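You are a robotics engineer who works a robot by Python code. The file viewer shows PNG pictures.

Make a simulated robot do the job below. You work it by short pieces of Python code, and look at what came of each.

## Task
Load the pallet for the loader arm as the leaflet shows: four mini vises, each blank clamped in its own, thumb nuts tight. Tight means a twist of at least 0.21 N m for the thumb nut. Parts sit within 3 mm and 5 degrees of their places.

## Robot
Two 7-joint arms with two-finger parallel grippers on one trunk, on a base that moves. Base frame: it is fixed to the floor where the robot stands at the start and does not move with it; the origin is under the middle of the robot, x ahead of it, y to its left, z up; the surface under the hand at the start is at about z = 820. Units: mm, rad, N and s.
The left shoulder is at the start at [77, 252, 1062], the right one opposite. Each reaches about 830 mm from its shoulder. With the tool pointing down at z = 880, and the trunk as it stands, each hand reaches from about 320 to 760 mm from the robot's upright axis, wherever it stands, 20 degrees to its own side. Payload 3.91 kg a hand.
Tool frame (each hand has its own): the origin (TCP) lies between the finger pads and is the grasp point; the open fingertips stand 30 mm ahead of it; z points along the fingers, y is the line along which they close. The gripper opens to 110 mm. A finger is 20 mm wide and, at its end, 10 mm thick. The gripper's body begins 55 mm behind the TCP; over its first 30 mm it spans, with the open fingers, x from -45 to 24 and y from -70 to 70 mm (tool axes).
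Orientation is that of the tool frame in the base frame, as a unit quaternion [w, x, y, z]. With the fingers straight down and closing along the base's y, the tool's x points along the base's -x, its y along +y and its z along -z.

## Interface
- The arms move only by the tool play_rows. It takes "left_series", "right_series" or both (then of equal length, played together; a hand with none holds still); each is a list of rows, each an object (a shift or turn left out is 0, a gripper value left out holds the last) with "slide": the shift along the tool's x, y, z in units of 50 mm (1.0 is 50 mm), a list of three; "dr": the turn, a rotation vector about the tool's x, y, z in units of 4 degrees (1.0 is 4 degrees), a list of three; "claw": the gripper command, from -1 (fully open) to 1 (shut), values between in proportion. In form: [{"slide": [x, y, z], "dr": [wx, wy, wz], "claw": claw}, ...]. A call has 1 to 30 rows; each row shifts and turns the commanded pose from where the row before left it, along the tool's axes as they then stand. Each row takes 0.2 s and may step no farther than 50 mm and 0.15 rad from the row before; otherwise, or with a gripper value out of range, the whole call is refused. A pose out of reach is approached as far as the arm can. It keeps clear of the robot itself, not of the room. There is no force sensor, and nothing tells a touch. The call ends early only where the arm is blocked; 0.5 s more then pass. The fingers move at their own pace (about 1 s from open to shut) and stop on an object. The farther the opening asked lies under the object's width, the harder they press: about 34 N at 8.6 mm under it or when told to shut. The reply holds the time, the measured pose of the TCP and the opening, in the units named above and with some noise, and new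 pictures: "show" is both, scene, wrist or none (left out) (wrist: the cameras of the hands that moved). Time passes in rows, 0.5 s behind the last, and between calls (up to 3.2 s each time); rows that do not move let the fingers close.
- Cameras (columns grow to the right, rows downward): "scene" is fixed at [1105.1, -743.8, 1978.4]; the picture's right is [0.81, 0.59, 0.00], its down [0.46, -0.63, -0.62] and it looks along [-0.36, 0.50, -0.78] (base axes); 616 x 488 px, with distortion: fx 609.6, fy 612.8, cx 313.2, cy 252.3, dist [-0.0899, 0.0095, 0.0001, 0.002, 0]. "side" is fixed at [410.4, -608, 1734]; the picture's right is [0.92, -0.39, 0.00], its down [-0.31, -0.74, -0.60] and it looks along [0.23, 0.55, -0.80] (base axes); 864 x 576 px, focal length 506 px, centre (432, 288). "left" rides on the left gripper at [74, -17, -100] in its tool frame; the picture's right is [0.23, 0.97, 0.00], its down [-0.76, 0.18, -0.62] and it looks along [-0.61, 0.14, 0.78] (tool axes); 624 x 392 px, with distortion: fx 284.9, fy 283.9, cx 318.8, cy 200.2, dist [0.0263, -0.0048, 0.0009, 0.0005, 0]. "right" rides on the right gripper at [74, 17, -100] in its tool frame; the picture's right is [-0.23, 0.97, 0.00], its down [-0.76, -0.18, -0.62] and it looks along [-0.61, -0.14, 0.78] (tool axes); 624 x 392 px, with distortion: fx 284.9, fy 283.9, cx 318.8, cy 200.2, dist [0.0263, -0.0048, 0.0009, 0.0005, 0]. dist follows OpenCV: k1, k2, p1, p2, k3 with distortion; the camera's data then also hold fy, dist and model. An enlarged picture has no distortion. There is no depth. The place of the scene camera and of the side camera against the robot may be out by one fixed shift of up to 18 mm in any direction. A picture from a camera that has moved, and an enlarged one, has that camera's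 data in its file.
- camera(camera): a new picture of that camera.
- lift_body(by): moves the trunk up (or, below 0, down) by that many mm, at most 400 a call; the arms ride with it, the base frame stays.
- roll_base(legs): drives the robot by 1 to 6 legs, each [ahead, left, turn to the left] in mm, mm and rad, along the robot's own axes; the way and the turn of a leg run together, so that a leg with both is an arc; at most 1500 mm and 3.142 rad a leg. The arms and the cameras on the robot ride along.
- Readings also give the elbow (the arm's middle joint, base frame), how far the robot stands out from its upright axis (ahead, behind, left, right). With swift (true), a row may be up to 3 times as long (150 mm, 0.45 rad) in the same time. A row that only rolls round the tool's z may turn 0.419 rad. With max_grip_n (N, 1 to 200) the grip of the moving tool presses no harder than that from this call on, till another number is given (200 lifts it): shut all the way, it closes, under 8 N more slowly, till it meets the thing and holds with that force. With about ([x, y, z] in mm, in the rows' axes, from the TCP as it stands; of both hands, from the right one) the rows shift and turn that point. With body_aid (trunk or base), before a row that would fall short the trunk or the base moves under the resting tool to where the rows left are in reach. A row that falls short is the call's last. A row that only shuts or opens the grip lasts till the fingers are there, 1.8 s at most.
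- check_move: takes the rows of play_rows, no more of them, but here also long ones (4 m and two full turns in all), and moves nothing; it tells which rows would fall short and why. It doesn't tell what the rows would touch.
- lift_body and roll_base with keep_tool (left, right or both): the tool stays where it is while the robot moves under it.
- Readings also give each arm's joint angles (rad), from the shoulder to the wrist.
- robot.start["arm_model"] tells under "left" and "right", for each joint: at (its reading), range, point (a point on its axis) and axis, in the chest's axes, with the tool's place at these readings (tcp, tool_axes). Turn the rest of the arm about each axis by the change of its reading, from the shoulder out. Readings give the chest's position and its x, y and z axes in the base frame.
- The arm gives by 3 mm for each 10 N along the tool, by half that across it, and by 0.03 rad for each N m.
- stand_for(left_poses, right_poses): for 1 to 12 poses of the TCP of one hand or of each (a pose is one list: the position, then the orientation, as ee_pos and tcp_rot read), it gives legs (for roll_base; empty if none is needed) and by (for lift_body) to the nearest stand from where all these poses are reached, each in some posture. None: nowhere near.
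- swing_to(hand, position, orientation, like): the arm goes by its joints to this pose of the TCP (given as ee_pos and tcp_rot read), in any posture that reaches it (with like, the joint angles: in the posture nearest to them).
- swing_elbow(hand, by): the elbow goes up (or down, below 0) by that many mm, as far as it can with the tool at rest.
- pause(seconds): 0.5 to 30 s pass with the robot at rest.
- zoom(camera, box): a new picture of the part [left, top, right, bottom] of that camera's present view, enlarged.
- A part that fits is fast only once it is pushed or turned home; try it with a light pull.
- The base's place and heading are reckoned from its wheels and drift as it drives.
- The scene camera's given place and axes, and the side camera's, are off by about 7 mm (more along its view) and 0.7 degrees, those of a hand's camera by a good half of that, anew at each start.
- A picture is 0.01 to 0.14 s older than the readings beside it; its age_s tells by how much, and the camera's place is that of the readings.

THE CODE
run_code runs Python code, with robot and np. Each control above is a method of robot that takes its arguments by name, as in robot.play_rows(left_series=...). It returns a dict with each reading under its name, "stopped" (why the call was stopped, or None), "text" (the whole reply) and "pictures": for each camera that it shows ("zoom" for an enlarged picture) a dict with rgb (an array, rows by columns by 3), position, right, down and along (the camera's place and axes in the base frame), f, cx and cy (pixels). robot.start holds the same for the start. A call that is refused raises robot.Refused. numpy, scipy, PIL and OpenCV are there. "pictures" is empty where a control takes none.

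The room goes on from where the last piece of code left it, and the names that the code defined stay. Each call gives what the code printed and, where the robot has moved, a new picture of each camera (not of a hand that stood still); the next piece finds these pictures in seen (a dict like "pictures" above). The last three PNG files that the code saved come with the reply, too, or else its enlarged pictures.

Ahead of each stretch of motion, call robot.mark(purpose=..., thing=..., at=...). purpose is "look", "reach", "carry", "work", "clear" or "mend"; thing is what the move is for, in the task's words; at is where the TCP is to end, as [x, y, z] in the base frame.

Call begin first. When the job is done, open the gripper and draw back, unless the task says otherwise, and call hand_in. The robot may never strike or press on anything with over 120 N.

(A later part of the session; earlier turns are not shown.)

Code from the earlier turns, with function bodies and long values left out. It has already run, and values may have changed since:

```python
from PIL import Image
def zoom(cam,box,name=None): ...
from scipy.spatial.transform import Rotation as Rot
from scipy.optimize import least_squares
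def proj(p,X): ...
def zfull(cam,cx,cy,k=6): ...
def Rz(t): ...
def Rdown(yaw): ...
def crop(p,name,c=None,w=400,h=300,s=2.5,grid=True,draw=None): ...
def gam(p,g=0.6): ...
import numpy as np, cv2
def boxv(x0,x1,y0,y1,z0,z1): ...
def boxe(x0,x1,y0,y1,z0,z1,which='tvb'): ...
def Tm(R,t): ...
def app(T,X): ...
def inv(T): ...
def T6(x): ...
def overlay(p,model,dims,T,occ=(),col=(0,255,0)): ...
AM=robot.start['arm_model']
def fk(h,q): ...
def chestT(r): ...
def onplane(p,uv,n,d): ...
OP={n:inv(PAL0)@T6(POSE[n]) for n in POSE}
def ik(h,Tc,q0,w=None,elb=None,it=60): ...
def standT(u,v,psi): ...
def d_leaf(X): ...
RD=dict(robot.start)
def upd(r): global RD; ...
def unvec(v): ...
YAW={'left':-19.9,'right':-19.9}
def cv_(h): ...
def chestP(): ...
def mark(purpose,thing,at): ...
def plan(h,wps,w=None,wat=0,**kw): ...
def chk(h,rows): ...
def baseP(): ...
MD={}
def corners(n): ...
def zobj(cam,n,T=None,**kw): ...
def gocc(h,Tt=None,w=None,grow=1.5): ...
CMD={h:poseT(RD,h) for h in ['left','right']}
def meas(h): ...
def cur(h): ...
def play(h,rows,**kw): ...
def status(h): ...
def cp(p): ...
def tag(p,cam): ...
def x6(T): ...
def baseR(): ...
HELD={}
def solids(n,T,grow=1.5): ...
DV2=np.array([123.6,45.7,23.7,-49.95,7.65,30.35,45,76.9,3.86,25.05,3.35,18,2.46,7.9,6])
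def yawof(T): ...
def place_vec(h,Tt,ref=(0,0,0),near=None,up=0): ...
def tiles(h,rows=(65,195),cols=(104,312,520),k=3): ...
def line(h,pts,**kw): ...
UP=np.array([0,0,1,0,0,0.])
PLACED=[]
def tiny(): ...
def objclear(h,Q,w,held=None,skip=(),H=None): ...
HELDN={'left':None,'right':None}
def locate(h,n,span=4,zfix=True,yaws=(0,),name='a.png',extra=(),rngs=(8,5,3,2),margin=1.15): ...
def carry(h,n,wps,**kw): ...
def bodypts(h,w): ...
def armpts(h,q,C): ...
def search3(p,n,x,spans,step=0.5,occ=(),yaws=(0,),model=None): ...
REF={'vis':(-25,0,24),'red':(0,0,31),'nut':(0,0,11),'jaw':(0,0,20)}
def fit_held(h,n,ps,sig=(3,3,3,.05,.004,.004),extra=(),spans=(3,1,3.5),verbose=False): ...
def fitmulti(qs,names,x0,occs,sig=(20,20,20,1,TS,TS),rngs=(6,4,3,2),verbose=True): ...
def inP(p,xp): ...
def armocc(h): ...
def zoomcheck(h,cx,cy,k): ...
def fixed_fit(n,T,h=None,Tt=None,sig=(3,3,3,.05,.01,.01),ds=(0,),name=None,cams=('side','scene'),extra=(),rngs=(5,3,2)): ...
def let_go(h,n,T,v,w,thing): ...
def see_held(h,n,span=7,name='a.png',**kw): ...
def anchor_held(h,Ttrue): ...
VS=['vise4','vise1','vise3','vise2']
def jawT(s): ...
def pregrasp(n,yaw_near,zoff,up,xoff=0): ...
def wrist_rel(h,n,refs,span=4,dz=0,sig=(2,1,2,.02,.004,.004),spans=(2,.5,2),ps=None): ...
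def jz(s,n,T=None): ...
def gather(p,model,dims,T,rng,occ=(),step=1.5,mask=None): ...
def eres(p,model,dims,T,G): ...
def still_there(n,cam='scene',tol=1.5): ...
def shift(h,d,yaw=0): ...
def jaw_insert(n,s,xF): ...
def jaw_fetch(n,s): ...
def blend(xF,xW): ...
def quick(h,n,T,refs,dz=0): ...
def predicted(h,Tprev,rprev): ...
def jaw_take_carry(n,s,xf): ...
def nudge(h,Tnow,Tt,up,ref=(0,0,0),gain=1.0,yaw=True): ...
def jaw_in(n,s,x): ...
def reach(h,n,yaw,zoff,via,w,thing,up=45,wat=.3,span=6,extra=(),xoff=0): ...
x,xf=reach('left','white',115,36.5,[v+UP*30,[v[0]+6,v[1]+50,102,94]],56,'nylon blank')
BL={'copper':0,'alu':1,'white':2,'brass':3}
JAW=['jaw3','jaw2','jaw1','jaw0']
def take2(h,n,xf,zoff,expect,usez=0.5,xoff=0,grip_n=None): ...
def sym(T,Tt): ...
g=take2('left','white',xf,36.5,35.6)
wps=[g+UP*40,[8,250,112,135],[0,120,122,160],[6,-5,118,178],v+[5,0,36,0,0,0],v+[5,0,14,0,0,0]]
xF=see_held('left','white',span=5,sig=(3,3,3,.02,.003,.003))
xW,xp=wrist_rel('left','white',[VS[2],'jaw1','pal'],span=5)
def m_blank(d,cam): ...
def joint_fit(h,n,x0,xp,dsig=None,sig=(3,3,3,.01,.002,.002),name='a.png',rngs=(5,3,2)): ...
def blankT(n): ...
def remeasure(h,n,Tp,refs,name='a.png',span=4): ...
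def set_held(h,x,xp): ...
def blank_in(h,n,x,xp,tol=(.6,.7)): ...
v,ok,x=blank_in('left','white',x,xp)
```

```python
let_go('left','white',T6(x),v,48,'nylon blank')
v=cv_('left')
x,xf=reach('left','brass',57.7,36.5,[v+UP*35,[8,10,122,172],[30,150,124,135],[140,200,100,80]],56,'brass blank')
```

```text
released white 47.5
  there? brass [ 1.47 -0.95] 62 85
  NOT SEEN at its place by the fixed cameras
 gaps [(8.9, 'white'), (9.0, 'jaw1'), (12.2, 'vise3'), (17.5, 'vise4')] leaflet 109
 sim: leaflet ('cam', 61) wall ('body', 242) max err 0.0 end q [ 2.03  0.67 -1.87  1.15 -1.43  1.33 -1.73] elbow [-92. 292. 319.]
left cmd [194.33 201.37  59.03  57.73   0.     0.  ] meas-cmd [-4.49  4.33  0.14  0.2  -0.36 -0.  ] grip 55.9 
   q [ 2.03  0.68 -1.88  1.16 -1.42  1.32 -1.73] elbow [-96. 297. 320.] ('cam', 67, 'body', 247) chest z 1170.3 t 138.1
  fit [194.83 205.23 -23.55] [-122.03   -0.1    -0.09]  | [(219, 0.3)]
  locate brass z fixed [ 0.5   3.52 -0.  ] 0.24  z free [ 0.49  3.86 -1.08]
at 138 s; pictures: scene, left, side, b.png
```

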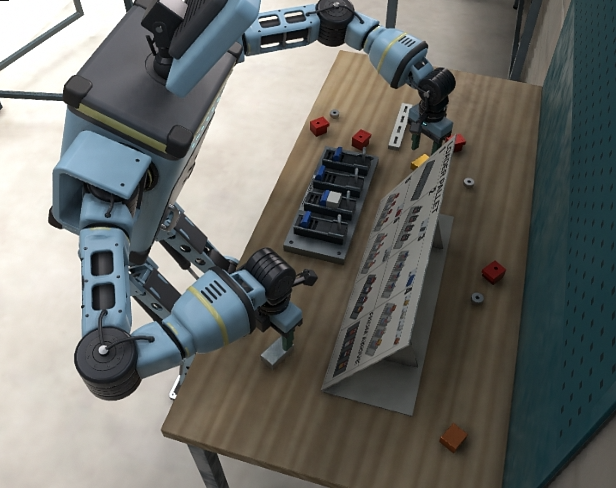

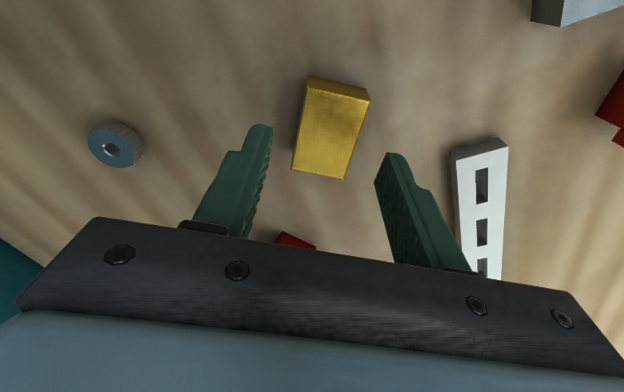

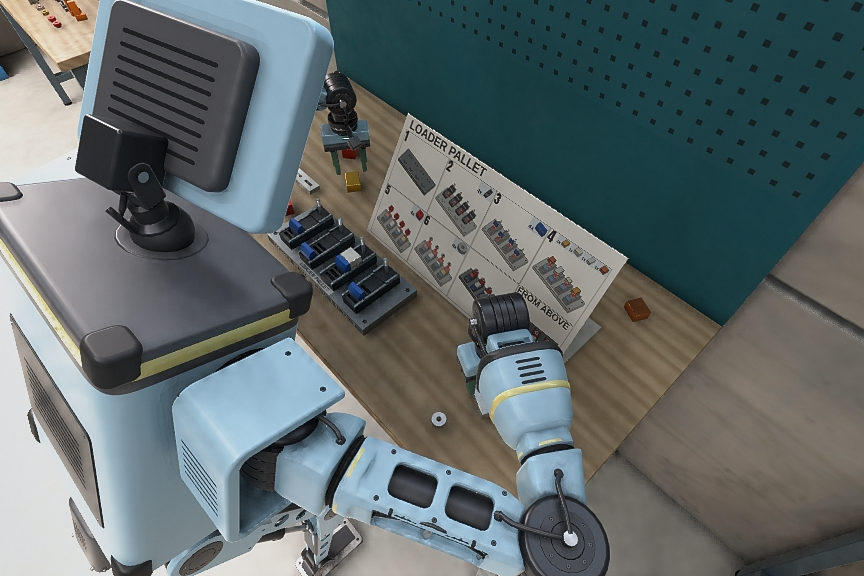

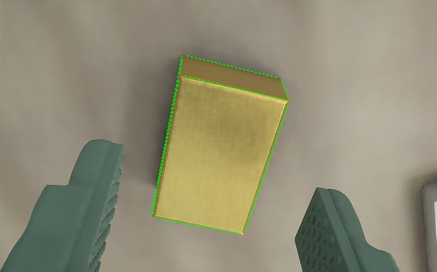

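```python
def face(h,yaw_place):
    "name the held blank's ends so that it lies at yaw 0 when the tool is at yaw_place"
    if (Rdown(np.radians(yaw_place))@HELD[h][:3,:3])[0,0]<0: HELD[h]=HELD[h]@Tm(Rz(np.pi),[0,0,0])
g=take2('left','brass',xf,36.5,35.4); face('left',0)
v=place_vec('left',blankT('brass'),near=0); print(v); mark('carry','brass blank',v)
wps=[g+UP*40,[110,205,110,42],[0,150,122,14],[-6,-70,112,1],v+[5,0,34,0,0,0],v+[5,0,14,0,0,0]]
carry('left','brass',wps)
x,xp=remeasure('left','brass',cur('left')@HELD['left'],[VS[3],JAW[3],'pal'],span=10); print('target',blankT('brass')[:3,3])
```

```text
gaps [(9.8, 'brass'), (61.1, 'red3'), (69.0, 'pal'), (76.0, 'nut3')] leaflet 108
left cmd [194.33 201.37  14.03  57.97   0.     0.  ] meas-cmd [-2.87  7.04 -1.16 -0.04 -0.25  0.03] grip 35.8 
   q [ 1.95  0.65 -1.89  1.1  -1.44  1.25 -1.76] elbow [-95. 286. 300.] ('cam', 59, 'body', 245) chest z 1170.3 t 139.8
[  -2.49 -122.49   60.2     0.17    0.      0.  ]
 gaps [(5.2, 'vise2'), (6.1, 'jaw0'), (12.2, 'vise4'), (18.3, 'vise1')] leaflet 100
 sim: leaflet ('cam', 53) wall ('body', 242) max err 0.0 end q [ 2.03  0.29 -1.78  1.87 -1.6   1.37 -1.61] elbow [-40. 177. 326.]
left cmd [   2.51 -122.49   74.2     0.17    0.      0.  ] meas-cmd [-1.4   8.   -1.03 -0.03 -0.15 -0.21] grip 35.8 
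   q [ 2.09  0.3  -1.85  1.9  -1.57  1.3  -1.6 ] elbow [-41. 181. 342.] ('finger', 120, 'wrist', 426) chest z 1170.1 t 143.7
  by the hand camera [   3.57 -119.29   37.08]  by the readings [   2.51 -122.49   37.7 ]
  joint brass [   2.33 -119.3    36.65] [ 0.08 -0.   -0.  ]  [(123, 0.53), (142, 0.45), (141, 0.58)]
target [  -2.49 -122.49   23.7 ]
at 144 s; pictures: scene, left, side, a.png
```

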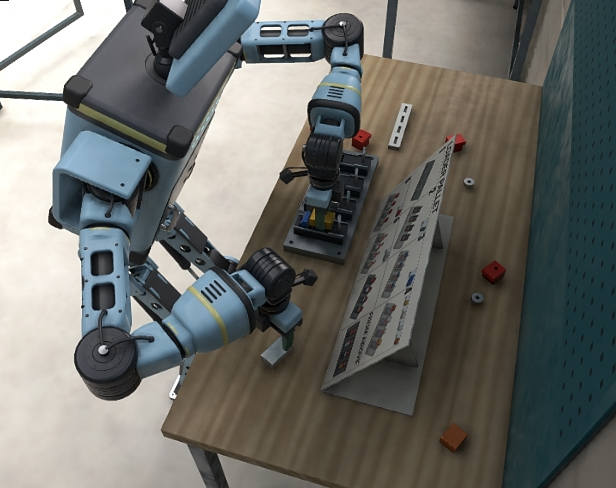

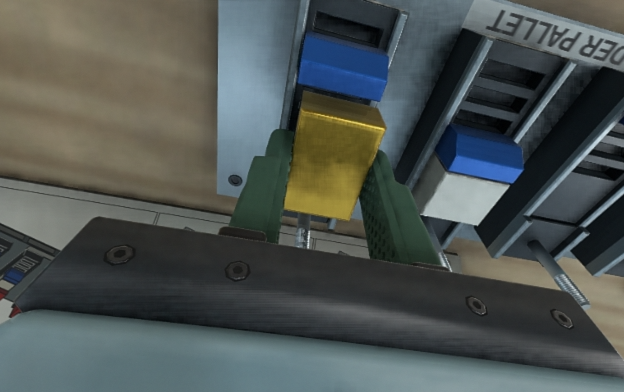

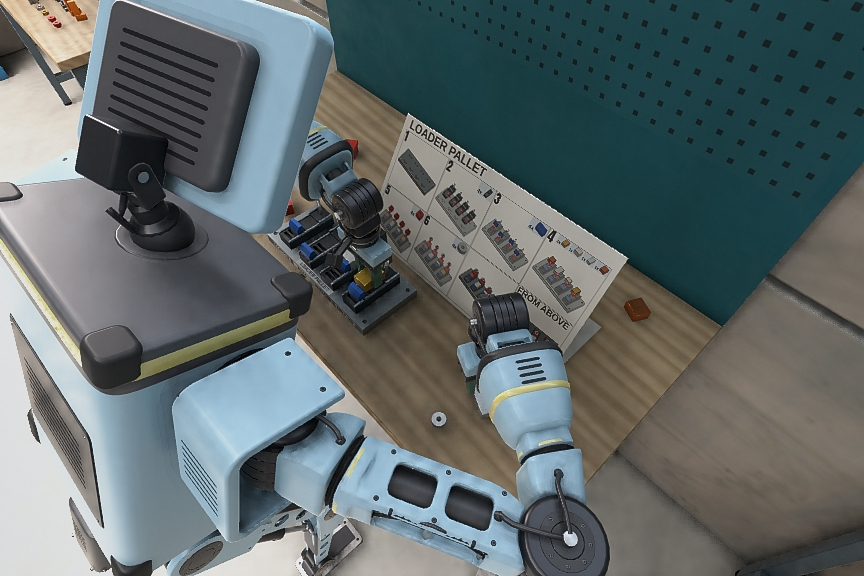

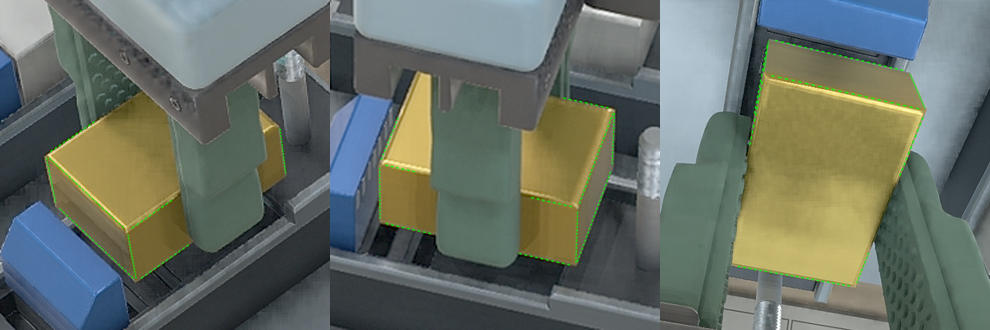

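```python
v,ok,x=blank_in('left','brass',x,xp,tol=(.7,1.1)); print(ok)
```

```text
left cmd [  -1.05 -122.47   66.23    0.17    0.      0.  ] meas-cmd [-3.8   3.55  0.44 -0.03 -0.25 -0.07] grip 35.8 
   q [ 2.08  0.28 -1.85  1.91 -1.58  1.29 -1.58] elbow [-38. 174. 339.] ('finger', 121, 'wrist', 431) chest z 1170.1 t 144.8
  by the hand camera [  -2.72 -123.87   29.74]  by the readings [  -3.63 -123.73   30.15]
  joint brass [  -2.55 -124.     29.68] [ 0.07 -0.   -0.  ]  [(92, 0.33), (140, 0.24), (107, 0.96)]
  error [-0.07 -1.51  5.98]
left cmd [  -1.1  -122.78   65.63    0.17    0.      0.  ] meas-cmd [-2.52  4.9   0.94 -0.03 -0.25 -0.07] grip 35.8 
   q [ 2.08  0.29 -1.85  1.91 -1.58  1.29 -1.58] elbow [-39. 175. 339.] ('finger', 121, 'wrist', 432) chest z 1170.1 t 145.6
  by the hand camera [  -2.79 -122.47   28.22]  by the readings [  -1.32 -122.95   29.58]
  joint brass [  -2.78 -122.48   29.15] [ 0.13 -0.01  0.02]  [(84, 0.18), (140, 0.26), (89, 0.94)]
  error [-0.29  0.01  5.45]
left cmd [  -0.9  -122.78   57.38    0.17    0.      0.  ] meas-cmd [-3.01  4.69  4.39  0.22 -0.47 -0.04] grip 35.8 
   q [ 2.07  0.29 -1.86  1.9  -1.59  1.29 -1.58] elbow [-41. 180. 337.] ('finger', 119, 'wrist', 431) chest z 1170.2 t 146.7
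  by the hand camera [  -2.59 -122.45   25.45]  by the readings [  -3.07 -122.69   24.35]
  joint brass [  -2.38 -122.55   25.45] [ 0.29 -0.    0.02]  [(75, 0.36), (110, 0.46), (79, 0.81)]
  seat [ 0.11 -0.06  1.75]
False
at 147 s; pictures: scene, left, side, a.png
```

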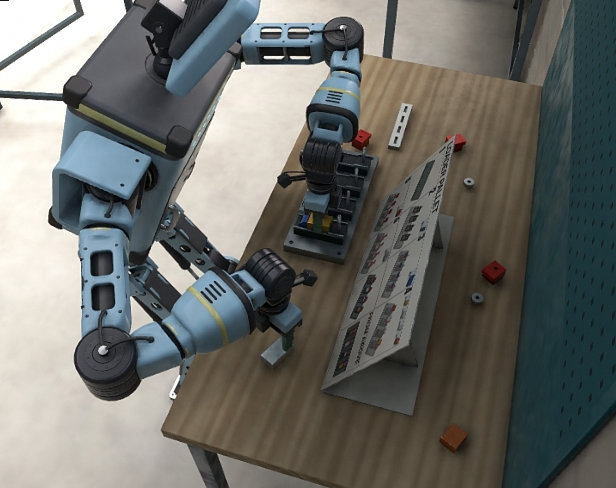

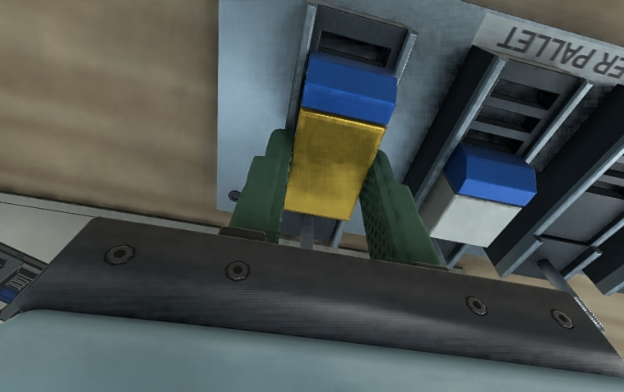

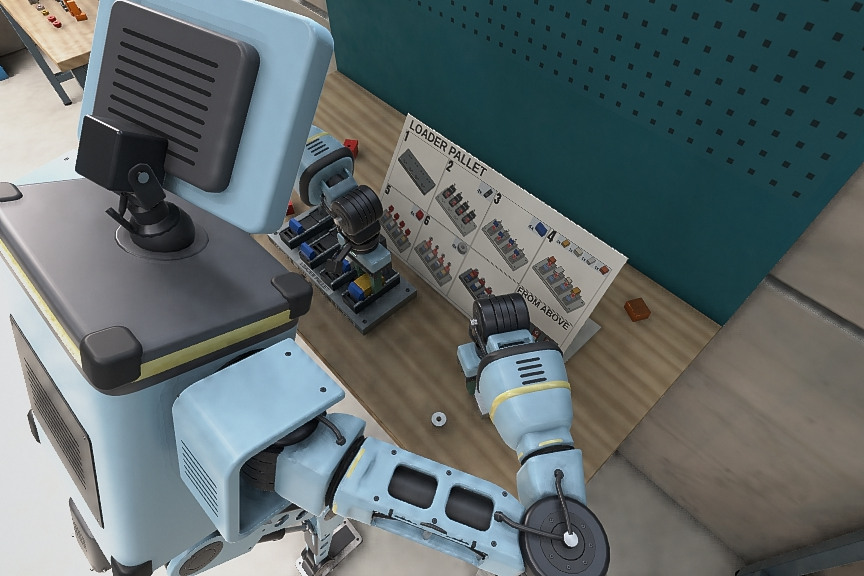

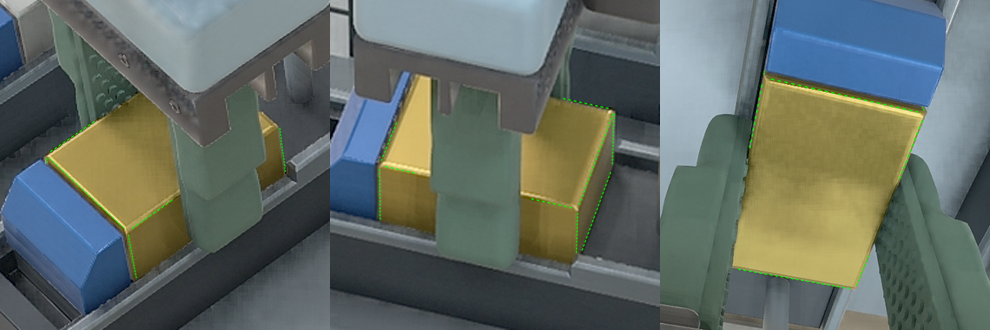

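```python
Tt=blankT('brass')
x=fixed_fit('brass',Tt,'left',Tt@inv(HELD['left']),sig=(3,3,3,.02,.02,.02),rngs=(3,2,2))
x2=fixed_fit('brass',Tm(np.eye(3),[0,0,1.7])@Tt,'left',Tt@inv(HELD['left']),sig=(3,3,3,.02,.02,.02),rngs=(3,2,2))
qs=[cp(zobj(c,'brass',Tt)) for c in('side','scene')]
ts=[crop(gam(q),None,c=proj(q,app(Tt,[0,0,12])),w=230,h=170,s=3,grid=False,draw=overlay(q,*MD['brass'],Tt,gocc('left',Tt@inv(HELD['left']))+solids(VS[3],OP[VS[3]],.3)))[0] for q in qs]
Image.fromarray(np.hstack(ts)).save('a.png')
```

```text
fixed brass [  -2.2  -122.68   24.97] [-0.01 -0.39 -0.19] score 113 150
  fixed brass [  -2.48 -122.8    25.15] [ 0.3  -0.57  0.2 ] score 127 173
at 147 s; pictures: a.png
```

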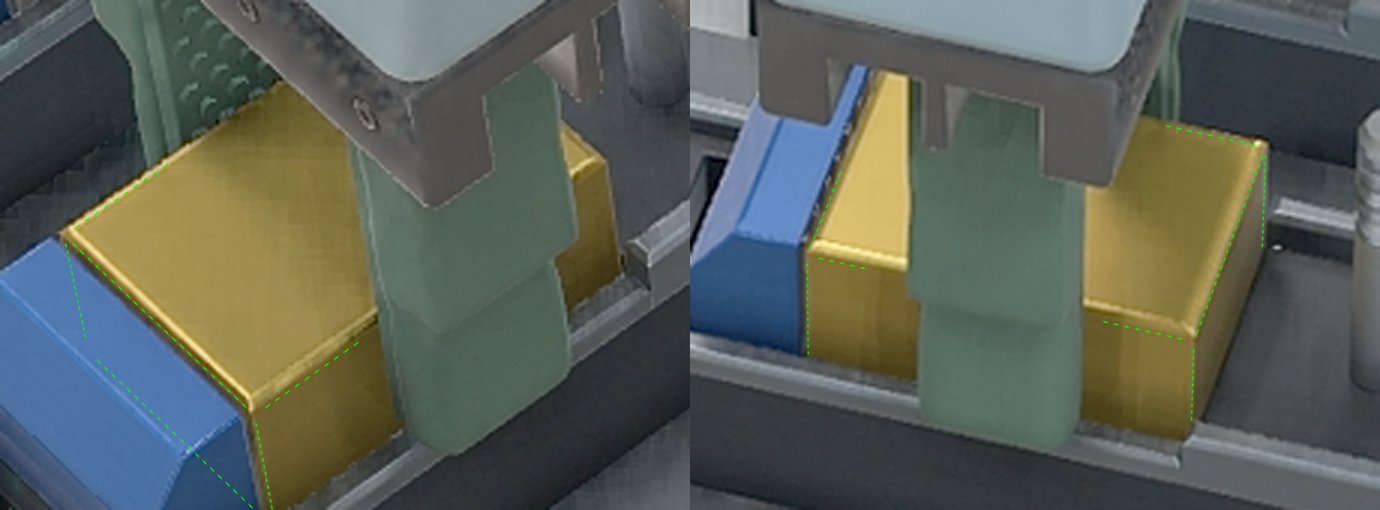

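```python
let_go('left','brass',blankT('brass'),v,48,'brass blank')
CH1=inv(baseR())@chestT(RD); print(CH1[:3,3],np.degrees(np.arcsin(-CH1[2,0])))
p=zoom('scene',[40,60,240,330],'a.png'); p['cam']='scene'; q=cp(p)
def edge_u(v): return -138+0.033*v
def torso_gap(st,C=CH1):
    T=standT(*st)@C; P=app(T,[[x,y,z] for x in(-115,115) for y in(-165,165) for z in np.linspace(-340,100,45)]); P=P[(P[:,2]<10)]
    return (edge_u(P[:,1])-P[:,0]).min()
def swivel_scan(st,X,yaw,C=CH1,w=56,zs=(250,330,400,470,540)):
    Cc=standT(*st)@C; out=[]; q=np.array([1.8,.6,-1.5,1.2,-1.7,1.5,0.]); Tc=inv(Cc)@unvec([*X,yaw])
    sh=app(Cc,[20,-252,0]); wr=np.array(X)+[0,0,190]; ax=(wr-sh)/np.linalg.norm(wr-sh); upv=np.array([0,0,1])-ax*ax[2]; upv/=np.linalg.norm(upv); sd=np.cross(ax,upv)
    for a in zs:
        el=(sh+wr)/2+300*(np.cos(np.radians(a))*upv+np.sin(np.radians(a))*sd)
        q,e=ik('right',Tc,q,elb=app(inv(Cc),el),it=40); A=armpts('right',q,Cc); B=app(unvec([*X,yaw]),bodypts('right',w))
        out.append((a,round(min(d_leaf(A).min(),d_leaf(B).min())),round(498-max(A[:,0].max(),B[:,0].max())),round(e,1),q.round(2)))
    return out
TG={'red4':([423.9,-117.6,-22.5+40],-125.5),'nut4':([394.8,-198.8,-18+32],-90),'copper':([393.1,-542.7,-22.5+36.5],-116.8)}
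for st in [(-300,-380,45),(-315,-330,55),(-325,-290,65),(-330,-250,75)]:
    print(st,'torso gap',round(torso_gap(st)),'shoulder',app(standT(*st)@CH1,[20,-252,0]).round())
    for n,(X,y) in TG.items():
        o=swivel_scan(st,X,y,zs=(80,45,20,0,-20)); print('   ',n,[a[:4] for a in o],o[3][4])
```

```text
released brass 47.7
[  40.82   -1.34 1170.1 ] 24.332513898857428
(-300, -380, 45) torso gap 13 shoulder [ -79. -517.  321.]
    red4 [(80, -2, -18, np.float64(6.4)), (45, -2, -18, np.float64(6.4)), (20, -2, -18, np.float64(6.4)), (0, -2, -18, np.float64(6.4)), (-20, -1, -18, np.float64(6.4))] [ 1.83  0.21 -1.65  0.19 -1.49  1.36 -0.18]
    nut4 [(80, -1, 46, np.float64(0.1)), (45, 11, 46, np.float64(0.1)), (20, 8, 46, np.float64(0.1)), (0, 8, 46, np.float64(0.1)), (-20, 8, 46, np.float64(0.1))] [ 2.22  0.51 -2.57  1.07 -0.86  0.97 -0.56]
    copper [(80, 46, 23, np.float64(0.0)), (45, 38, 23, np.float64(0.0)), (20, 28, 23, np.float64(0.0)), (0, 30, 23, np.float64(0.0)), (-20, 28, 23, np.float64(0.0))] [-0.42  2.43 -0.51  1.61 -0.02  0.48 -1.14]
(-315, -330, 55) torso gap 14 shoulder [ -73. -426.  321.]
    red4 [(80, 2, -18, np.float64(0.1)), (45, 25, -18, np.float64(0.1)), (20, 26, -18, np.float64(0.1)), (0, 26, -18, np.float64(0.1)), (-20, 26, -18, np.float64(0.1))] [ 2.2   0.7  -2.57  0.96 -0.85  1.02 -0.02]
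    nut4 [(80, 0, 46, np.float64(0.1)), (45, 18, 46, np.float64(0.0)), (20, 18, 46, np.float64(0.0)), (0, 18, 46, np.float64(0.1)), (-20, 18, 46, np.float64(0.1))] [ 2.37  0.99 -2.57  1.37 -1.18  0.97 -0.45]
    copper [(80, 30, 23, np.float64(0.0)), (45, 26, 23, np.float64(0.0)), (20, 19, 23, np.float64(0.0)), (0, 31, 23, np.float64(0.0)), (-20, 21, 23, np.float64(0.0))] [-0.13  2.19 -0.91  1.57 -0.02  0.51 -1.33]
(-325, -290, 65) torso gap 15 shoulder [ -70. -343.  321.]
    red4 [(80, 1, -18, np.float64(0.1)), (45, 33, -18, np.float64(0.1)), (20, 33, -18, np.float64(0.0)), (0, 33, -18, np.float64(0.1)), (-20, 33, -18, np.float64(0.2))] [ 2.39  1.16 -2.57  1.25 -1.18  1.04  0.09]
    nut4 [(80, 1, 46, np.float64(0.0)), (45, 9, 46, np.float64(0.1)), (20, 9, 46, np.float64(0.2)), (0, 9, 46, np.float64(0.2)), (-20, 9, 46, np.float64(0.3))] [ 2.6   1.52 -2.57  1.54 -1.53  1.19 -0.43]
    copper [(80, 11, 23, np.float64(0.1)), (45, 6, 23, np.float64(0.1)), (20, 13, 23, np.float64(0.0)), (0, 22, 23, np.float64(0.0)), (-20, 18, 23, np.float64(0.0))] [ 0.39  2.04 -1.52  1.46 -0.02  0.58 -1.5 ]
(-330, -250, 75) torso gap 17 shoulder [ -70. -258.  321.]
    red4 [(80, 1, -18, np.float64(0.1)), (45, 31, -18, np.float64(0.1)), (20, 39, -18, np.float64(0.1)), (0, 43, -18, np.float64(0.1)), (-20, 36, -18, np.float64(0.1))] [-0.37  2.26 -0.64  1.42 -0.01  0.61 -0.67]
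    nut4 [(80, 1, 46, np.float64(0.0)), (45, 12, 46, np.float64(0.0)), (20, 20, 46, np.float64(0.0)), (0, 28, 46, np.float64(0.0)), (-20, 21, 46, np.float64(0.0))] [-0.13  2.21 -0.9   1.63 -0.02  0.47 -1.43]
    copper [(80, 1, 23, np.float64(0.1)), (45, -1, 23, np.float64(0.1)), (20, 7, 23, np.float64(0.1)), (0, 8, 23, np.float64(0.1)), (-20, 11, 23, np.float64(0.1))] [ 1.06  2.05 -2.25  1.24 -0.01  0.71 -1.65]
at 148 s; pictures: scene, left, side, a.png
```

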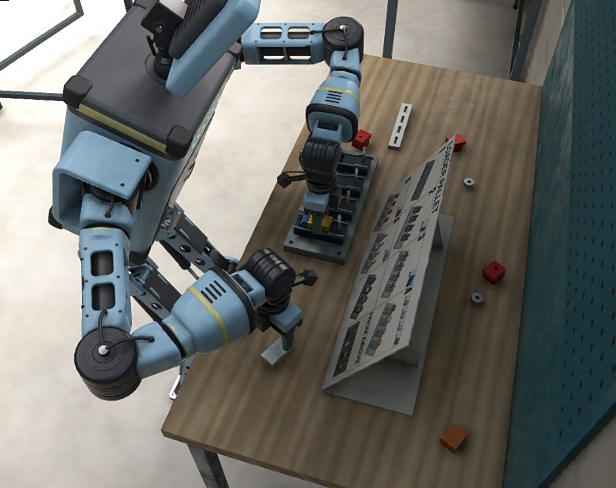

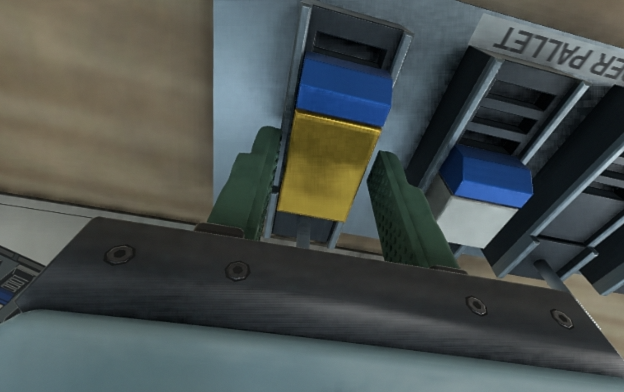

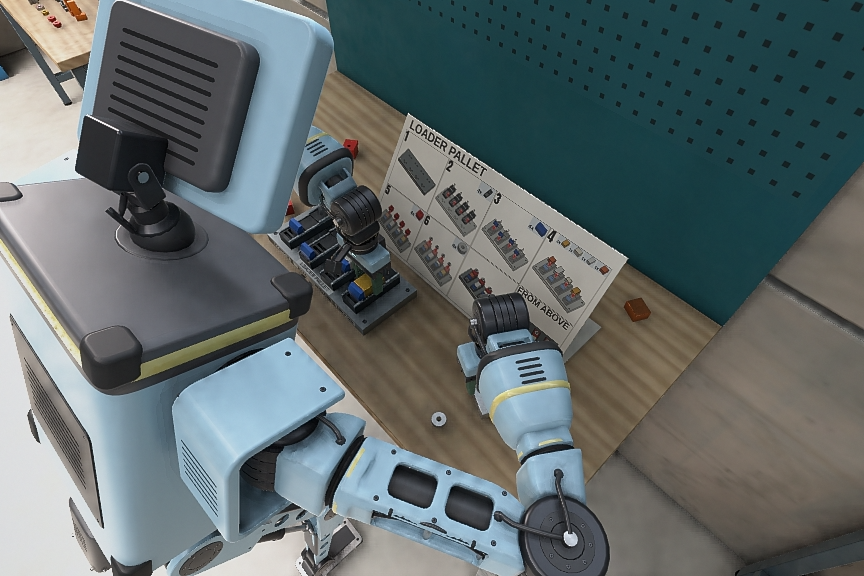

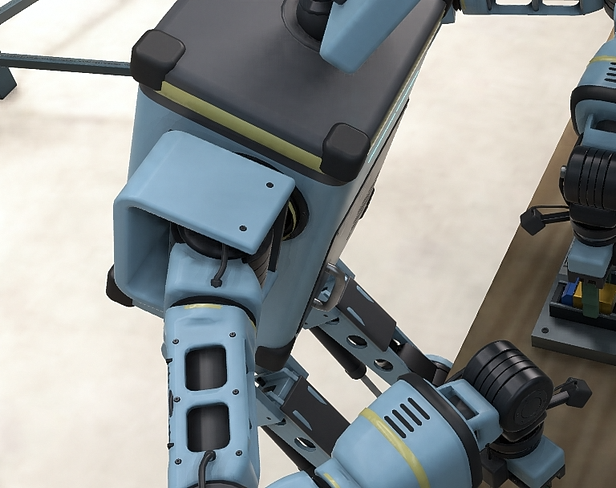

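```python
C=chestP(); n=C[:3,1]
for nm,uv,y in [('bumper FR bottom',(273,362),-150),('bumper FR bottom',(273,362),-165),('bumper FR top',(343,150),-150),('bumper RR bottom',(117,290),-160),('bumper RR top',(157,52),-150),('handle',(345,292),0),('handle',(345,292),-40),('handle',(322,310),-60)]:
    print(nm,app(inv(C),onplane(q,uv,n,n@C[:3,3]+y)))
p2=zoom('side',[0,330,400,576],'a.png'); p2['cam']='side'; q2=cp(p2)
T0=standT(*baseP()); 
def dr(q,P,T): return [(proj(q,app(T,a)),proj(q,app(T,b)),(255,255,0)) for a,b in P]
crop(gam(q2),'a.png',w=864,h=576,s=1,grid=True,draw=dr(q2,boxe(-115,115,-165,165,-340,120),C))
crop(gam(q),'b.png',w=616,h=488,s=1.2,grid=True,draw=dr(q,boxe(-115,115,-165,165,-340,120),C))
```

```text
bumper FR bottom [ 102.14 -150.   -342.44]
bumper FR bottom [ 103.85 -165.   -317.2 ]
bumper FR top [  94.53 -150.    107.57]
bumper RR bottom [-114.46 -160.   -320.01]
bumper RR top [-108.16 -150.    116.18]
handle [ 146.35   -0.   -331.95]
handle [ 148.28  -40.   -275.93]
handle [ 130.06  -60.   -310.56]
at 148 s; pictures: a.png, b.png
```

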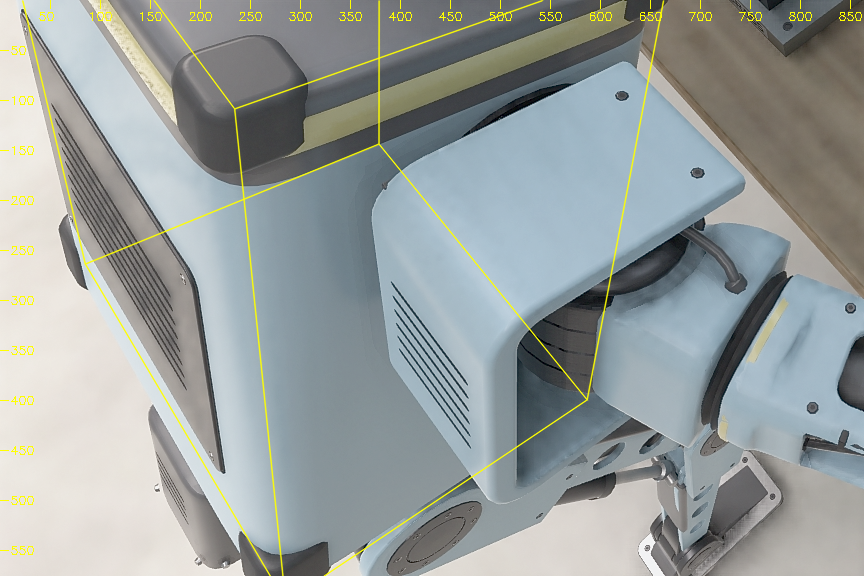

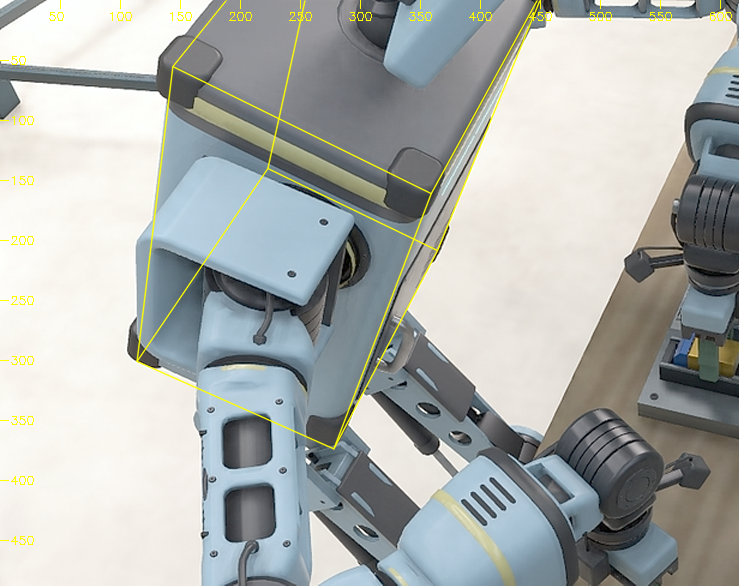

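```python
print('hip',app(inv(C),onplane(q2,(440,540),n,n@C[:3,3]-140)),app(inv(T0),onplane(q2,(440,540),n,n@C[:3,3]-140)))
def chest_at(x,z,pitch): return Tm(Rot.from_rotvec([0,np.radians(pitch),0]).as_matrix(),[x,0,z])
CH2=chest_at(22,1255,17.3)
def body_gap(st,C):
    T=standT(*st)@C; P=app(T,[[x,y,z] for x in(-115,115) for y in(-165,165) for z in np.linspace(-340,100,45)])
    hip=app(C,[0,0,-440]); P2=app(standT(*st),[[hip[0]+x,y,z] for x in(-70,75) for y in(-150,150) for z in(790,)])
    P=np.vstack([P[P[:,2]<20],P2]); return (edge_u(P[:,1])-P[:,0]).min()
def best_swivel(st,X,yaw,C,w=56,angs=(70,50,30)):
    o=swivel_scan(st,X,yaw,C,w,zs=angs); return o
TG={'red4':([423.9,-117.6,-22.5+42],-305.5),'nut4':([394.8,-198.8,-18+31],-280),'copper':([393.1,-542.7,-22.5+36.5],-116.8)}
for psi,vs in [(35,(-250,-330)),(50,(-260,-340)),(65,(-280,-360))]:
    for va in vs:
        u=-250; u+=body_gap((u,va,psi),CH2)-35; st=(round(u),va,psi)
        print(st,'shoulder',app(standT(*st)@CH2,[20,-252,0]).round())
        for n_,(X,y) in TG.items():
            o=best_swivel(st,X,y,CH2); print('   ',n_,[(a[0],a[1],a[2],float(a[3])) for a in o],o[-1][4])
tiny()
```

```text
hip [   9.37 -140.   -468.77] [-143.29 -141.9   739.08]
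(-244, -250, 35) shoulder [ -66. -433.  408.]
    red4 [(70, 18, 14, 8.8), (50, 18, 14, 8.8), (30, 18, 14, 8.8)] [ 1.64  0.44 -1.81  0.87 -1.55  1.16 -3.  ]
    nut4 [(70, 17, 43, 0.1), (50, 24, 43, 0.1), (30, 26, 43, 0.1)] [ 1.98  0.5  -2.57  1.24 -1.03  0.75  2.8 ]
    copper [(70, 30, 23, 0.1), (50, 30, 23, 0.0), (30, 30, 23, 0.0)] [ 2.14  1.39 -2.57  1.48 -1.42  0.85 -0.49]
(-247, -330, 35) shoulder [ -69. -513.  408.]
    red4 [(70, 2, 14, 27.3), (50, 2, 14, 27.3), (30, 3, 14, 27.3)] [ 1.62  0.2  -1.78  0.6  -1.56  1.15 -3.  ]
    nut4 [(70, 11, 43, 0.1), (50, 14, 43, 0.1), (30, 14, 43, 0.1)] [ 1.9   0.28 -2.57  0.96 -0.83  0.84  2.72]
    copper [(70, 45, 23, 0.0), (50, 44, 23, 0.0), (30, 44, 23, 0.0)] [ 2.1   1.21 -2.57  1.52 -1.41  0.8  -0.29]
(-279, -260, 50) shoulder [ -60. -391.  408.]
    red4 [(70, 29, 14, 1.7), (50, 32, 14, 1.8), (30, 33, 14, 1.9)] [ 1.64  0.81 -1.85  1.02 -1.48  1.11 -3.  ]
    nut4 [(70, 9, 43, 33.2), (50, 9, 43, 33.2), (30, 9, 43, 33.2)] [ 2.06  0.94 -2.57  1.54 -1.57  0.72 -3.  ]
    copper [(70, 21, 23, 0.1), (50, 22, 23, 0.1), (30, 22, 23, 0.0)] [ 0.16  1.77 -0.92  1.45 -1.01  0.6  -0.74]
(-281, -340, 50) shoulder [ -62. -471.  408.]
    red4 [(70, 11, 14, 12.8), (50, 11, 14, 12.8), (30, 11, 14, 12.8)] [ 1.59  0.58 -1.71  0.75 -1.55  1.17 -3.  ]
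    nut4 [(70, 6, 43, 35.5), (50, 6, 43, 35.5), (30, 6, 43, 35.5)] [ 1.88  0.83 -2.27  1.36 -1.57  0.86 -3.  ]
    copper [(70, 39, 23, 0.1), (50, 38, 23, 0.0), (30, 33, 23, 0.0)] [-0.37  1.86 -0.37  1.53 -1.08  0.57 -0.5 ]
(-307, -280, 65) shoulder [ -61. -349.  408.]
    red4 [(70, 33, 14, 1.4), (50, 34, 14, 1.5), (30, 35, 14, 1.7)] [ 1.56  1.18 -1.77  1.14 -1.48  1.07 -3.  ]
    nut4 [(70, 6, 43, 36.2), (50, 6, 43, 36.2), (30, 6, 43, 36.2)] [ 2.13  1.36 -2.57  1.59 -1.72  0.82 -3.  ]
    copper [(70, 10, 23, 0.1), (50, 8, 23, 0.1), (30, 16, 23, 0.1)] [ 1.29  1.91 -2.09  1.37 -0.92  0.63 -0.9 ]
(-310, -360, 65) shoulder [ -64. -429.  408.]
    red4 [(70, 20, 14, 7.5), (50, 20, 14, 7.5), (30, 20, 14, 7.5)] [ 1.5   0.95 -1.61  0.88 -1.54  1.16 -3.  ]
    nut4 [(70, 8, 43, 35.2), (50, 8, 43, 35.2), (30, 8, 43, 35.2)] [ 2.01  1.15 -2.47  1.45 -1.57  0.8  -3.  ]
    copper [(70, 30, 23, 0.1), (50, 30, 23, 0.0), (30, 27, 23, 0.0)] [ 0.92  1.83 -1.7   1.48 -1.02  0.58 -0.64]
at 148 s; pictures: z.png
```

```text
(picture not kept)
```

```python
def swivel_curve(h,st,X,yaw,C,w=56,angs=(90,75,60,45,30,15)):
    Cc=standT(*st)@C; s=1 if h=='right' else -1; Tc=inv(Cc)@unvec([*X,yaw])
    sh=app(Cc,[20,-252*s,0]); wr=np.array(X)+[0,0,190]; ax=(wr-sh)/np.linalg.norm(wr-sh); upv=np.array([0,0,1])-ax*ax[2]; upv/=np.linalg.norm(upv); sd=s*np.cross(ax,upv)
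    phi=np.degrees(np.arctan2(ax[1],ax[0]))+30*s; q7=np.radians(-(yaw-phi+174)) if s==1 else np.radians(yaw-phi-174)
    q=np.array([1.5,.9,-1.3,1.3,-1.8,1.4,np.clip(q7,-2.9,2.9)]); out=[]; rg=np.array(AM[h]['range'])
    for a in angs:
        dr=np.cos(np.radians(a))*upv+np.sin(np.radians(a))*sd; nn=np.cross(ax,dr); q0=q.copy()
        def f(x):
            T,pt,_=fk(h,x); e=app(Cc,pt[3])-sh
            return np.r_[T[:3,3]-Tc[:3,3],200*Rot.from_matrix(T[:3,:3]@Tc[:3,:3].T).as_rotvec(),0.1*(e@nn),0.1*(x-q0)]
        so=least_squares(f,np.clip(q,rg[:,0]+1e-3,rg[:,1]-1e-3),bounds=(rg[:,0],rg[:,1]),max_nfev=25); q=so.x
        e=app(Cc,fk(h,q)[1][3])-sh; act=np.degrees(np.arctan2(e@sd,e@upv)); A=armpts(h,q,Cc); B=app(unvec([*X,yaw]),bodypts(h,w))
        out.append((round(act),round(min(d_leaf(A).min(),d_leaf(B).min())) if np.linalg.norm(so.fun[:6])<2 else None))
    return out,q
TG={'red4':([423.9-3,-117.6-4.5,-22.5+51],-35.5),'nut4':([394.8,-198.8,-18+31],-80),'copper':([393.1,-542.7,-22.5+38],-116.8)}
for psi,va in [(35,-230),(45,-230),(45,-280),(60,-240),(60,-300)]:
    u=-250; u+=body_gap((u,va,psi),CH2)-30; st=(round(u),va,psi)
    print('R',st,'shoulder',app(standT(*st)@CH2,[20,-252,0]).round())
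    for n_,(X,y) in TG.items():
        o,q_=swivel_curve('right',st,X,y,CH2,angs=(85,65,45,25)); print('   ',n_,o,q_)
TGL={'red4':([423.9,-117.6,-22.5+46],54.5),'nut4':([394.8,-198.8,-18+31],90)}
for psi,va in [(-45,-100),(-45,0),(-60,0),(-60,80)]:
    u=-250; u+=body_gap((u,va,psi),CH2)-30; st=(round(u),va,psi)
    print('L',st,'shoulder',app(standT(*st)@CH2,[20,252,0]).round())
    for n_,(X,y) in TGL.items():
        o,q_=swivel_curve('left',st,X,y,CH2,angs=(85,65,45,25)); print('   ',n_,o,q_)
tiny()
```

```text
R (-239, -230, 35) shoulder [ -61. -413.  408.]
    red4 [(85, 18), (65, 34), (45, 40), (36, 39)] [ 1.93  0.34 -2.57  0.97 -0.83  0.86 -1.59]
    nut4 [(85, 7), (65, 23), (45, 28), (40, 29)] [ 2.    0.56 -2.57  1.31 -1.09  0.74 -0.65]
    copper [(85, 24), (65, 27), (56, 29), (55, 29)] [ 2.16  1.44 -2.57  1.47 -1.44  0.87 -0.53]
R (-262, -230, 45) shoulder [ -55. -379.  408.]
    red4 [(85, 20), (65, 41), (45, 47), (39, 47)] [ 1.99  0.62 -2.57  1.13 -0.95  0.82 -1.53]
    nut4 [(85, 7), (65, 25), (45, 31), (44, 31)] [ 2.04  0.85 -2.57  1.41 -1.23  0.75 -0.61]
    copper [(77, 19), (65, 19), (45, 20), (25, 22)] [-0.26  1.85 -0.58  1.46 -0.86  0.54 -0.85]
R (-264, -280, 45) shoulder [ -57. -429.  408.]
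    red4 [(85, 17), (65, 34), (45, 39), (36, 38)] [ 1.92  0.47 -2.57  0.93 -0.82  0.88 -1.58]
    nut4 [(85, 11), (65, 24), (45, 29), (41, 29)] [ 2.    0.7  -2.57  1.29 -1.1   0.76 -0.63]
    copper [(66, 30), (65, 31), (47, 30), (25, 28)] [-0.45  1.92 -0.37  1.52 -0.92  0.51 -0.69]
R (-292, -240, 60) shoulder [ -53. -330.  408.]
    red4 [(85, 22), (65, 44), (45, 51), (45, 51)] [ 2.06  1.04 -2.57  1.26 -1.13  0.83 -1.47]
    nut4 [(85, 4), (65, 22), (52, 29), (52, 29)] [ 2.11  1.29 -2.57  1.49 -1.4   0.82 -0.6 ]
    copper [(85, 5), (65, 9), (45, 11), (25, 23)] [ 1.02  1.85 -1.89  1.37 -0.79  0.58 -1.02]
R (-294, -300, 60) shoulder [ -55. -390.  408.]
    red4 [(85, 20), (65, 40), (45, 46), (40, 45)] [ 1.99  0.86 -2.57  1.09 -0.96  0.85 -1.52]
    nut4 [(85, 8), (65, 25), (47, 30), (47, 30)] [ 2.06  1.1  -2.57  1.38 -1.26  0.79 -0.59]
    copper [(85, 19), (65, 23), (45, 21), (25, 22)] [ 0.65  1.83 -1.52  1.47 -0.87  0.53 -0.81]
L (-249, -100, -45) shoulder [-42.  49. 408.]
    red4 [(85, 34), (65, 46), (45, 54), (44, 54)] [ 2.06  0.88 -2.57  1.38 -1.2   0.78 -1.12]
    nut4 [(85, 15), (65, 32), (45, 34), (41, 34)] [ 2.01  0.66 -2.57  1.32 -1.12  0.75 -0.39]
L (-246, 0, -45) shoulder [-39. 149. 408.]
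    red4 [(85, 41), (65, 49), (45, 51), (39, 51)] [ 1.98  0.6  -2.57  1.16 -0.97  0.8  -1.14]
    nut4 [(85, 9), (65, 24), (45, 23), (36, 20)] [ 1.91  0.38 -2.57  0.98 -0.85  0.84 -0.49]
L (-278, 0, -60) shoulder [-39.  90. 408.]
    red4 [(85, 39), (65, 50), (46, 54), (46, 54)] [ 2.06  1.05 -2.57  1.31 -1.18  0.81 -1.09]
    nut4 [(85, 15), (65, 31), (45, 31), (41, 31)] [ 1.99  0.82 -2.57  1.21 -1.05  0.78 -0.4 ]
L (-275, 80, -60) shoulder [-36. 170. 408.]
    red4 [(85, 41), (65, 49), (45, 50), (40, 49)] [ 1.98  0.81 -2.57  1.1  -0.96  0.83 -1.14]
    nut4 [(85, 8), (65, 21), (45, 20), (36, 16)] [ 1.88  0.58 -2.57  0.89 -0.8   0.87 -0.51]
at 148 s; pictures: z.png
```

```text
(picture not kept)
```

```python
mark('reach','aluminium blank',pregrasp('alu',-115,36.5,0))
x,xf=locate('right','alu',span=6,name='b.png',margin=1.4)
assert np.linalg.norm(xf[:2]-OP['alu'][:2,3])<8
g=take2('right','alu',xf,37,35.5)
mark('carry','aluminium blank',[-8,41,60])
c0={h:cur(h) for h in CMD}; m0={h:meas(h)[:3,3] for h in CMD}
r=upd(robot.lift_body(by=85)); print(RD['trunk travel left (down, up)'])
for h in CMD: print(h,'rose',meas(h)[:3,3]-m0[h]); shift(h,[0,0,85]); status(h)
CH2=inv(baseR())@chestT(RD); print(CH2[:3,3],np.degrees(np.arcsin(-CH2[2,0])))
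```

```text
fit [   0.81 -460.44  -24.41] [-116.09    0.06    0.03]  | [(228, 0.63)]
  locate alu z fixed [-1.14  0.35 -0.  ] -0.67  z free [-1.43  0.2  -1.45]
 gaps [(10.0, 'alu'), (37.5, 'nut1')] leaflet 69
right cmd [   2.25 -460.64   14.04 -116.09    0.      0.  ] meas-cmd [-2.71  3.86 -0.77  0.2   0.02  0.26] grip 35.4 
   q [ 1.51  1.19 -1.4   2.15 -1.87  1.43 -0.1 ] elbow [-181. -699.  255.] ('finger', 79, 'cam', 417) chest z 1170.1 t 149.4
[-509.0, 5.0]
left rose [ 0.12 -1.43 83.1 ]
left cmd [  -0.9  -122.78  145.48    0.17    0.      0.  ] meas-cmd [-3.02  5.86 -1.31  0.22 -0.23  0.04] grip 47.7 
   q [ 1.63  0.29 -1.71  1.72 -1.67  1.41 -1.75] elbow [-88. 174. 381.] ('finger', 159, 'wrist', 430) chest z 1259.2 t 151.0
right rose [-1.04  0.06 83.1 ]
right cmd [   2.25 -460.64   99.04 -116.09    0.      0.  ] meas-cmd [-3.75  3.92 -2.67  0.36  0.06  0.15] grip 35.2 
   q [ 1.01  1.05 -1.1   1.97 -1.93  1.55 -0.23] elbow [-216. -680.  305.] ('finger', 113, 'cam', 416) chest z 1259.2 t 151.0
[  -9.23   -0.76 1259.2 ] 8.302473667070805
at 151 s; pictures: scene, right, left, side, b.png
```

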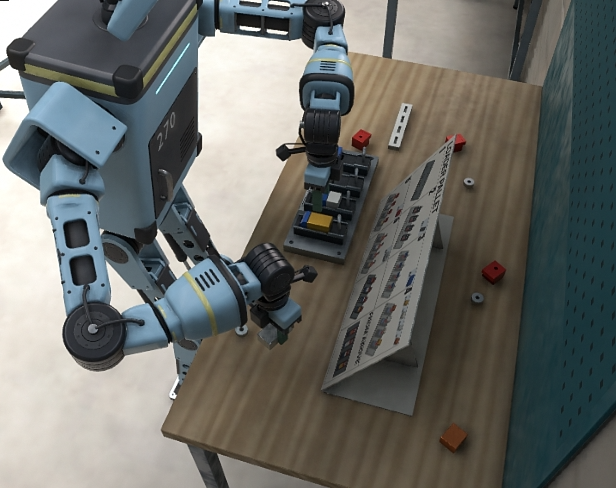

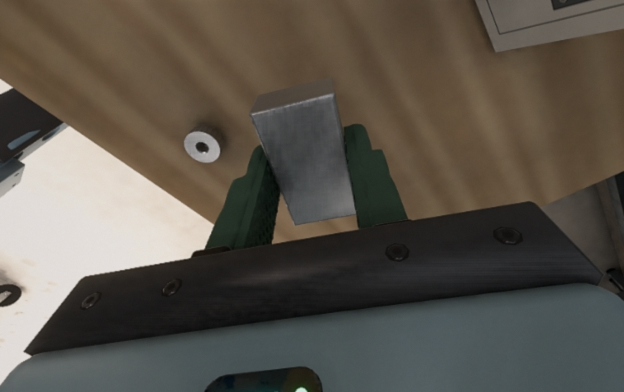

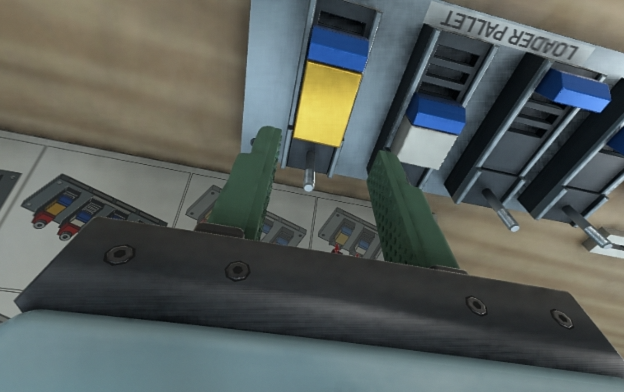

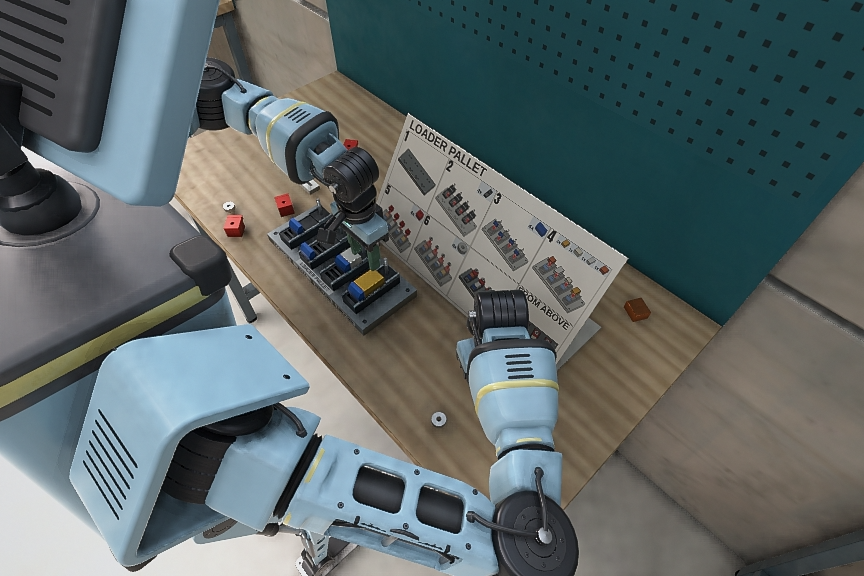

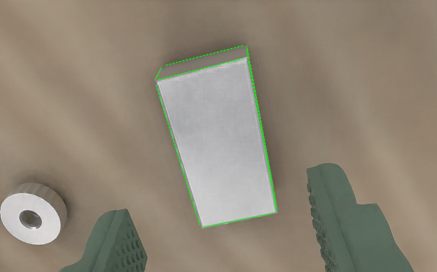

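```python
C=chestP(); T0=standT(*baseP())
p=zoom('scene',[60,170,260,410],None); p['cam']='scene'; q=cp(p)
hip=app(C,[9,0,-469]); hr=app(inv(T0),hip); print('hip',hr)
E=[]
for y in(-145,145): E+=[((hr[0]+62*np.cos(a),y,hr[2]+62*np.sin(a)),(hr[0]+62*np.cos(a+.4),y,hr[2]+62*np.sin(a+.4))) for a in np.arange(0,6.28,.4)]
crop(gam(q),'a.png',w=616,h=488,s=1.3,grid=False,draw=dr(q,E,T0)+dr(q,boxe(-115,115,-165,165,-340,-200,'vb'),C))
def body_gap(st,C):
    T=standT(*st)@C; P=app(T,[[x,y,z] for x in(-115,115) for y in(-165,165) for z in np.linspace(-340,100,45)])
    hip=app(C,[9,0,-469]); P2=app(standT(*st),[[hip[0]+x,y,790] for x in(-65,70) for y in(-148,148)])
    P=np.vstack([P[P[:,2]<10],P2]); return (edge_u(P[:,1])-P[:,0]).min()
for nm,Cx in [('top',CH2),('1220',chest_at(21,1220,17.5))]:
  for psi,va in [(45,-230),(55,-250),(65,-270),(75,-300)]:
    u=-250; u+=body_gap((u,va,psi),Cx)-28; st=(round(u),va,psi)
    print(nm,st,'shoulder',app(standT(*st)@Cx,[20,-252,0]).round(),{n_:swivel_curve('right',st,X,y,Cx,angs=(80,60,40))[0] for n_,(X,y) in TG.items()})
x=fixed_fit('brass',blankT('brass'),sig=(3,3,3,.02,.02,.02),rngs=(3,2,2),extra=solids('jaw0',OP['jaw0']))
```

```text
hip [-68.05  -0.91 793.82]
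top (-283, -230, 45) shoulder [ -96. -401.  415.] {'red4': [(80, 9), (60, 17), (40, 21)], 'nut4': [(80, 1), (60, 9), (40, 14)], 'copper': [(80, 15), (60, 16), (52, 12)]}
top (-299, -250, 55) shoulder [ -85. -386.  415.] {'red4': [(80, 16), (60, 26), (40, 31)], 'nut4': [(80, 1), (60, 14), (42, 19)], 'copper': [(80, 14), (60, 14), (40, 17)]}
top (-312, -270, 65) shoulder [ -78. -366.  415.] {'red4': [(80, 22), (60, 32), (40, 36)], 'nut4': [(80, 3), (60, 16), (46, 22)], 'copper': [(80, 12), (60, 10), (40, 13)]}
top (-321, -300, 75) shoulder [ -74. -354.  415.] {'red4': [(80, 24), (60, 35), (43, 39)], 'nut4': [(80, 3), (60, 17), (52, 22)], 'copper': [(80, 10), (60, 8), (40, 10)]}
1220 (-253, -230, 45) shoulder [ -46. -380.  373.] {'red4': [(80, 20), (60, 47), (42, 50)], 'nut4': [(80, 14), (60, 29), (48, 32)], 'copper': [(80, 20), (60, 23), (40, 21)]}
1220 (-276, -250, 55) shoulder [ -47. -362.  373.] {'red4': [(80, 21), (60, 47), (46, 50)], 'nut4': [(80, 14), (60, 28), (53, 30)], 'copper': [(80, 15), (60, 18), (40, 19)]}
1220 (-295, -270, 65) shoulder [ -50. -340.  373.] {'red4': [(80, 21), (60, 46), (52, 48)], 'nut4': [(80, 10), (63, 24), (62, 25)], 'copper': [(80, 11), (60, 12), (40, 13)]}
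1220 (-311, -300, 75) shoulder [ -57. -327.  373.] {'red4': [(80, 21), (61, 42), (59, 43)], 'nut4': [(80, 6), (60, 21), (40, 29)], 'copper': [(80, 6), (60, 8), (40, 6)]}
  fixed brass [  -2.19 -122.23   24.07] [ 0.15 -0.9  -0.69] score 181 221
at 151 s; pictures: a.png
```

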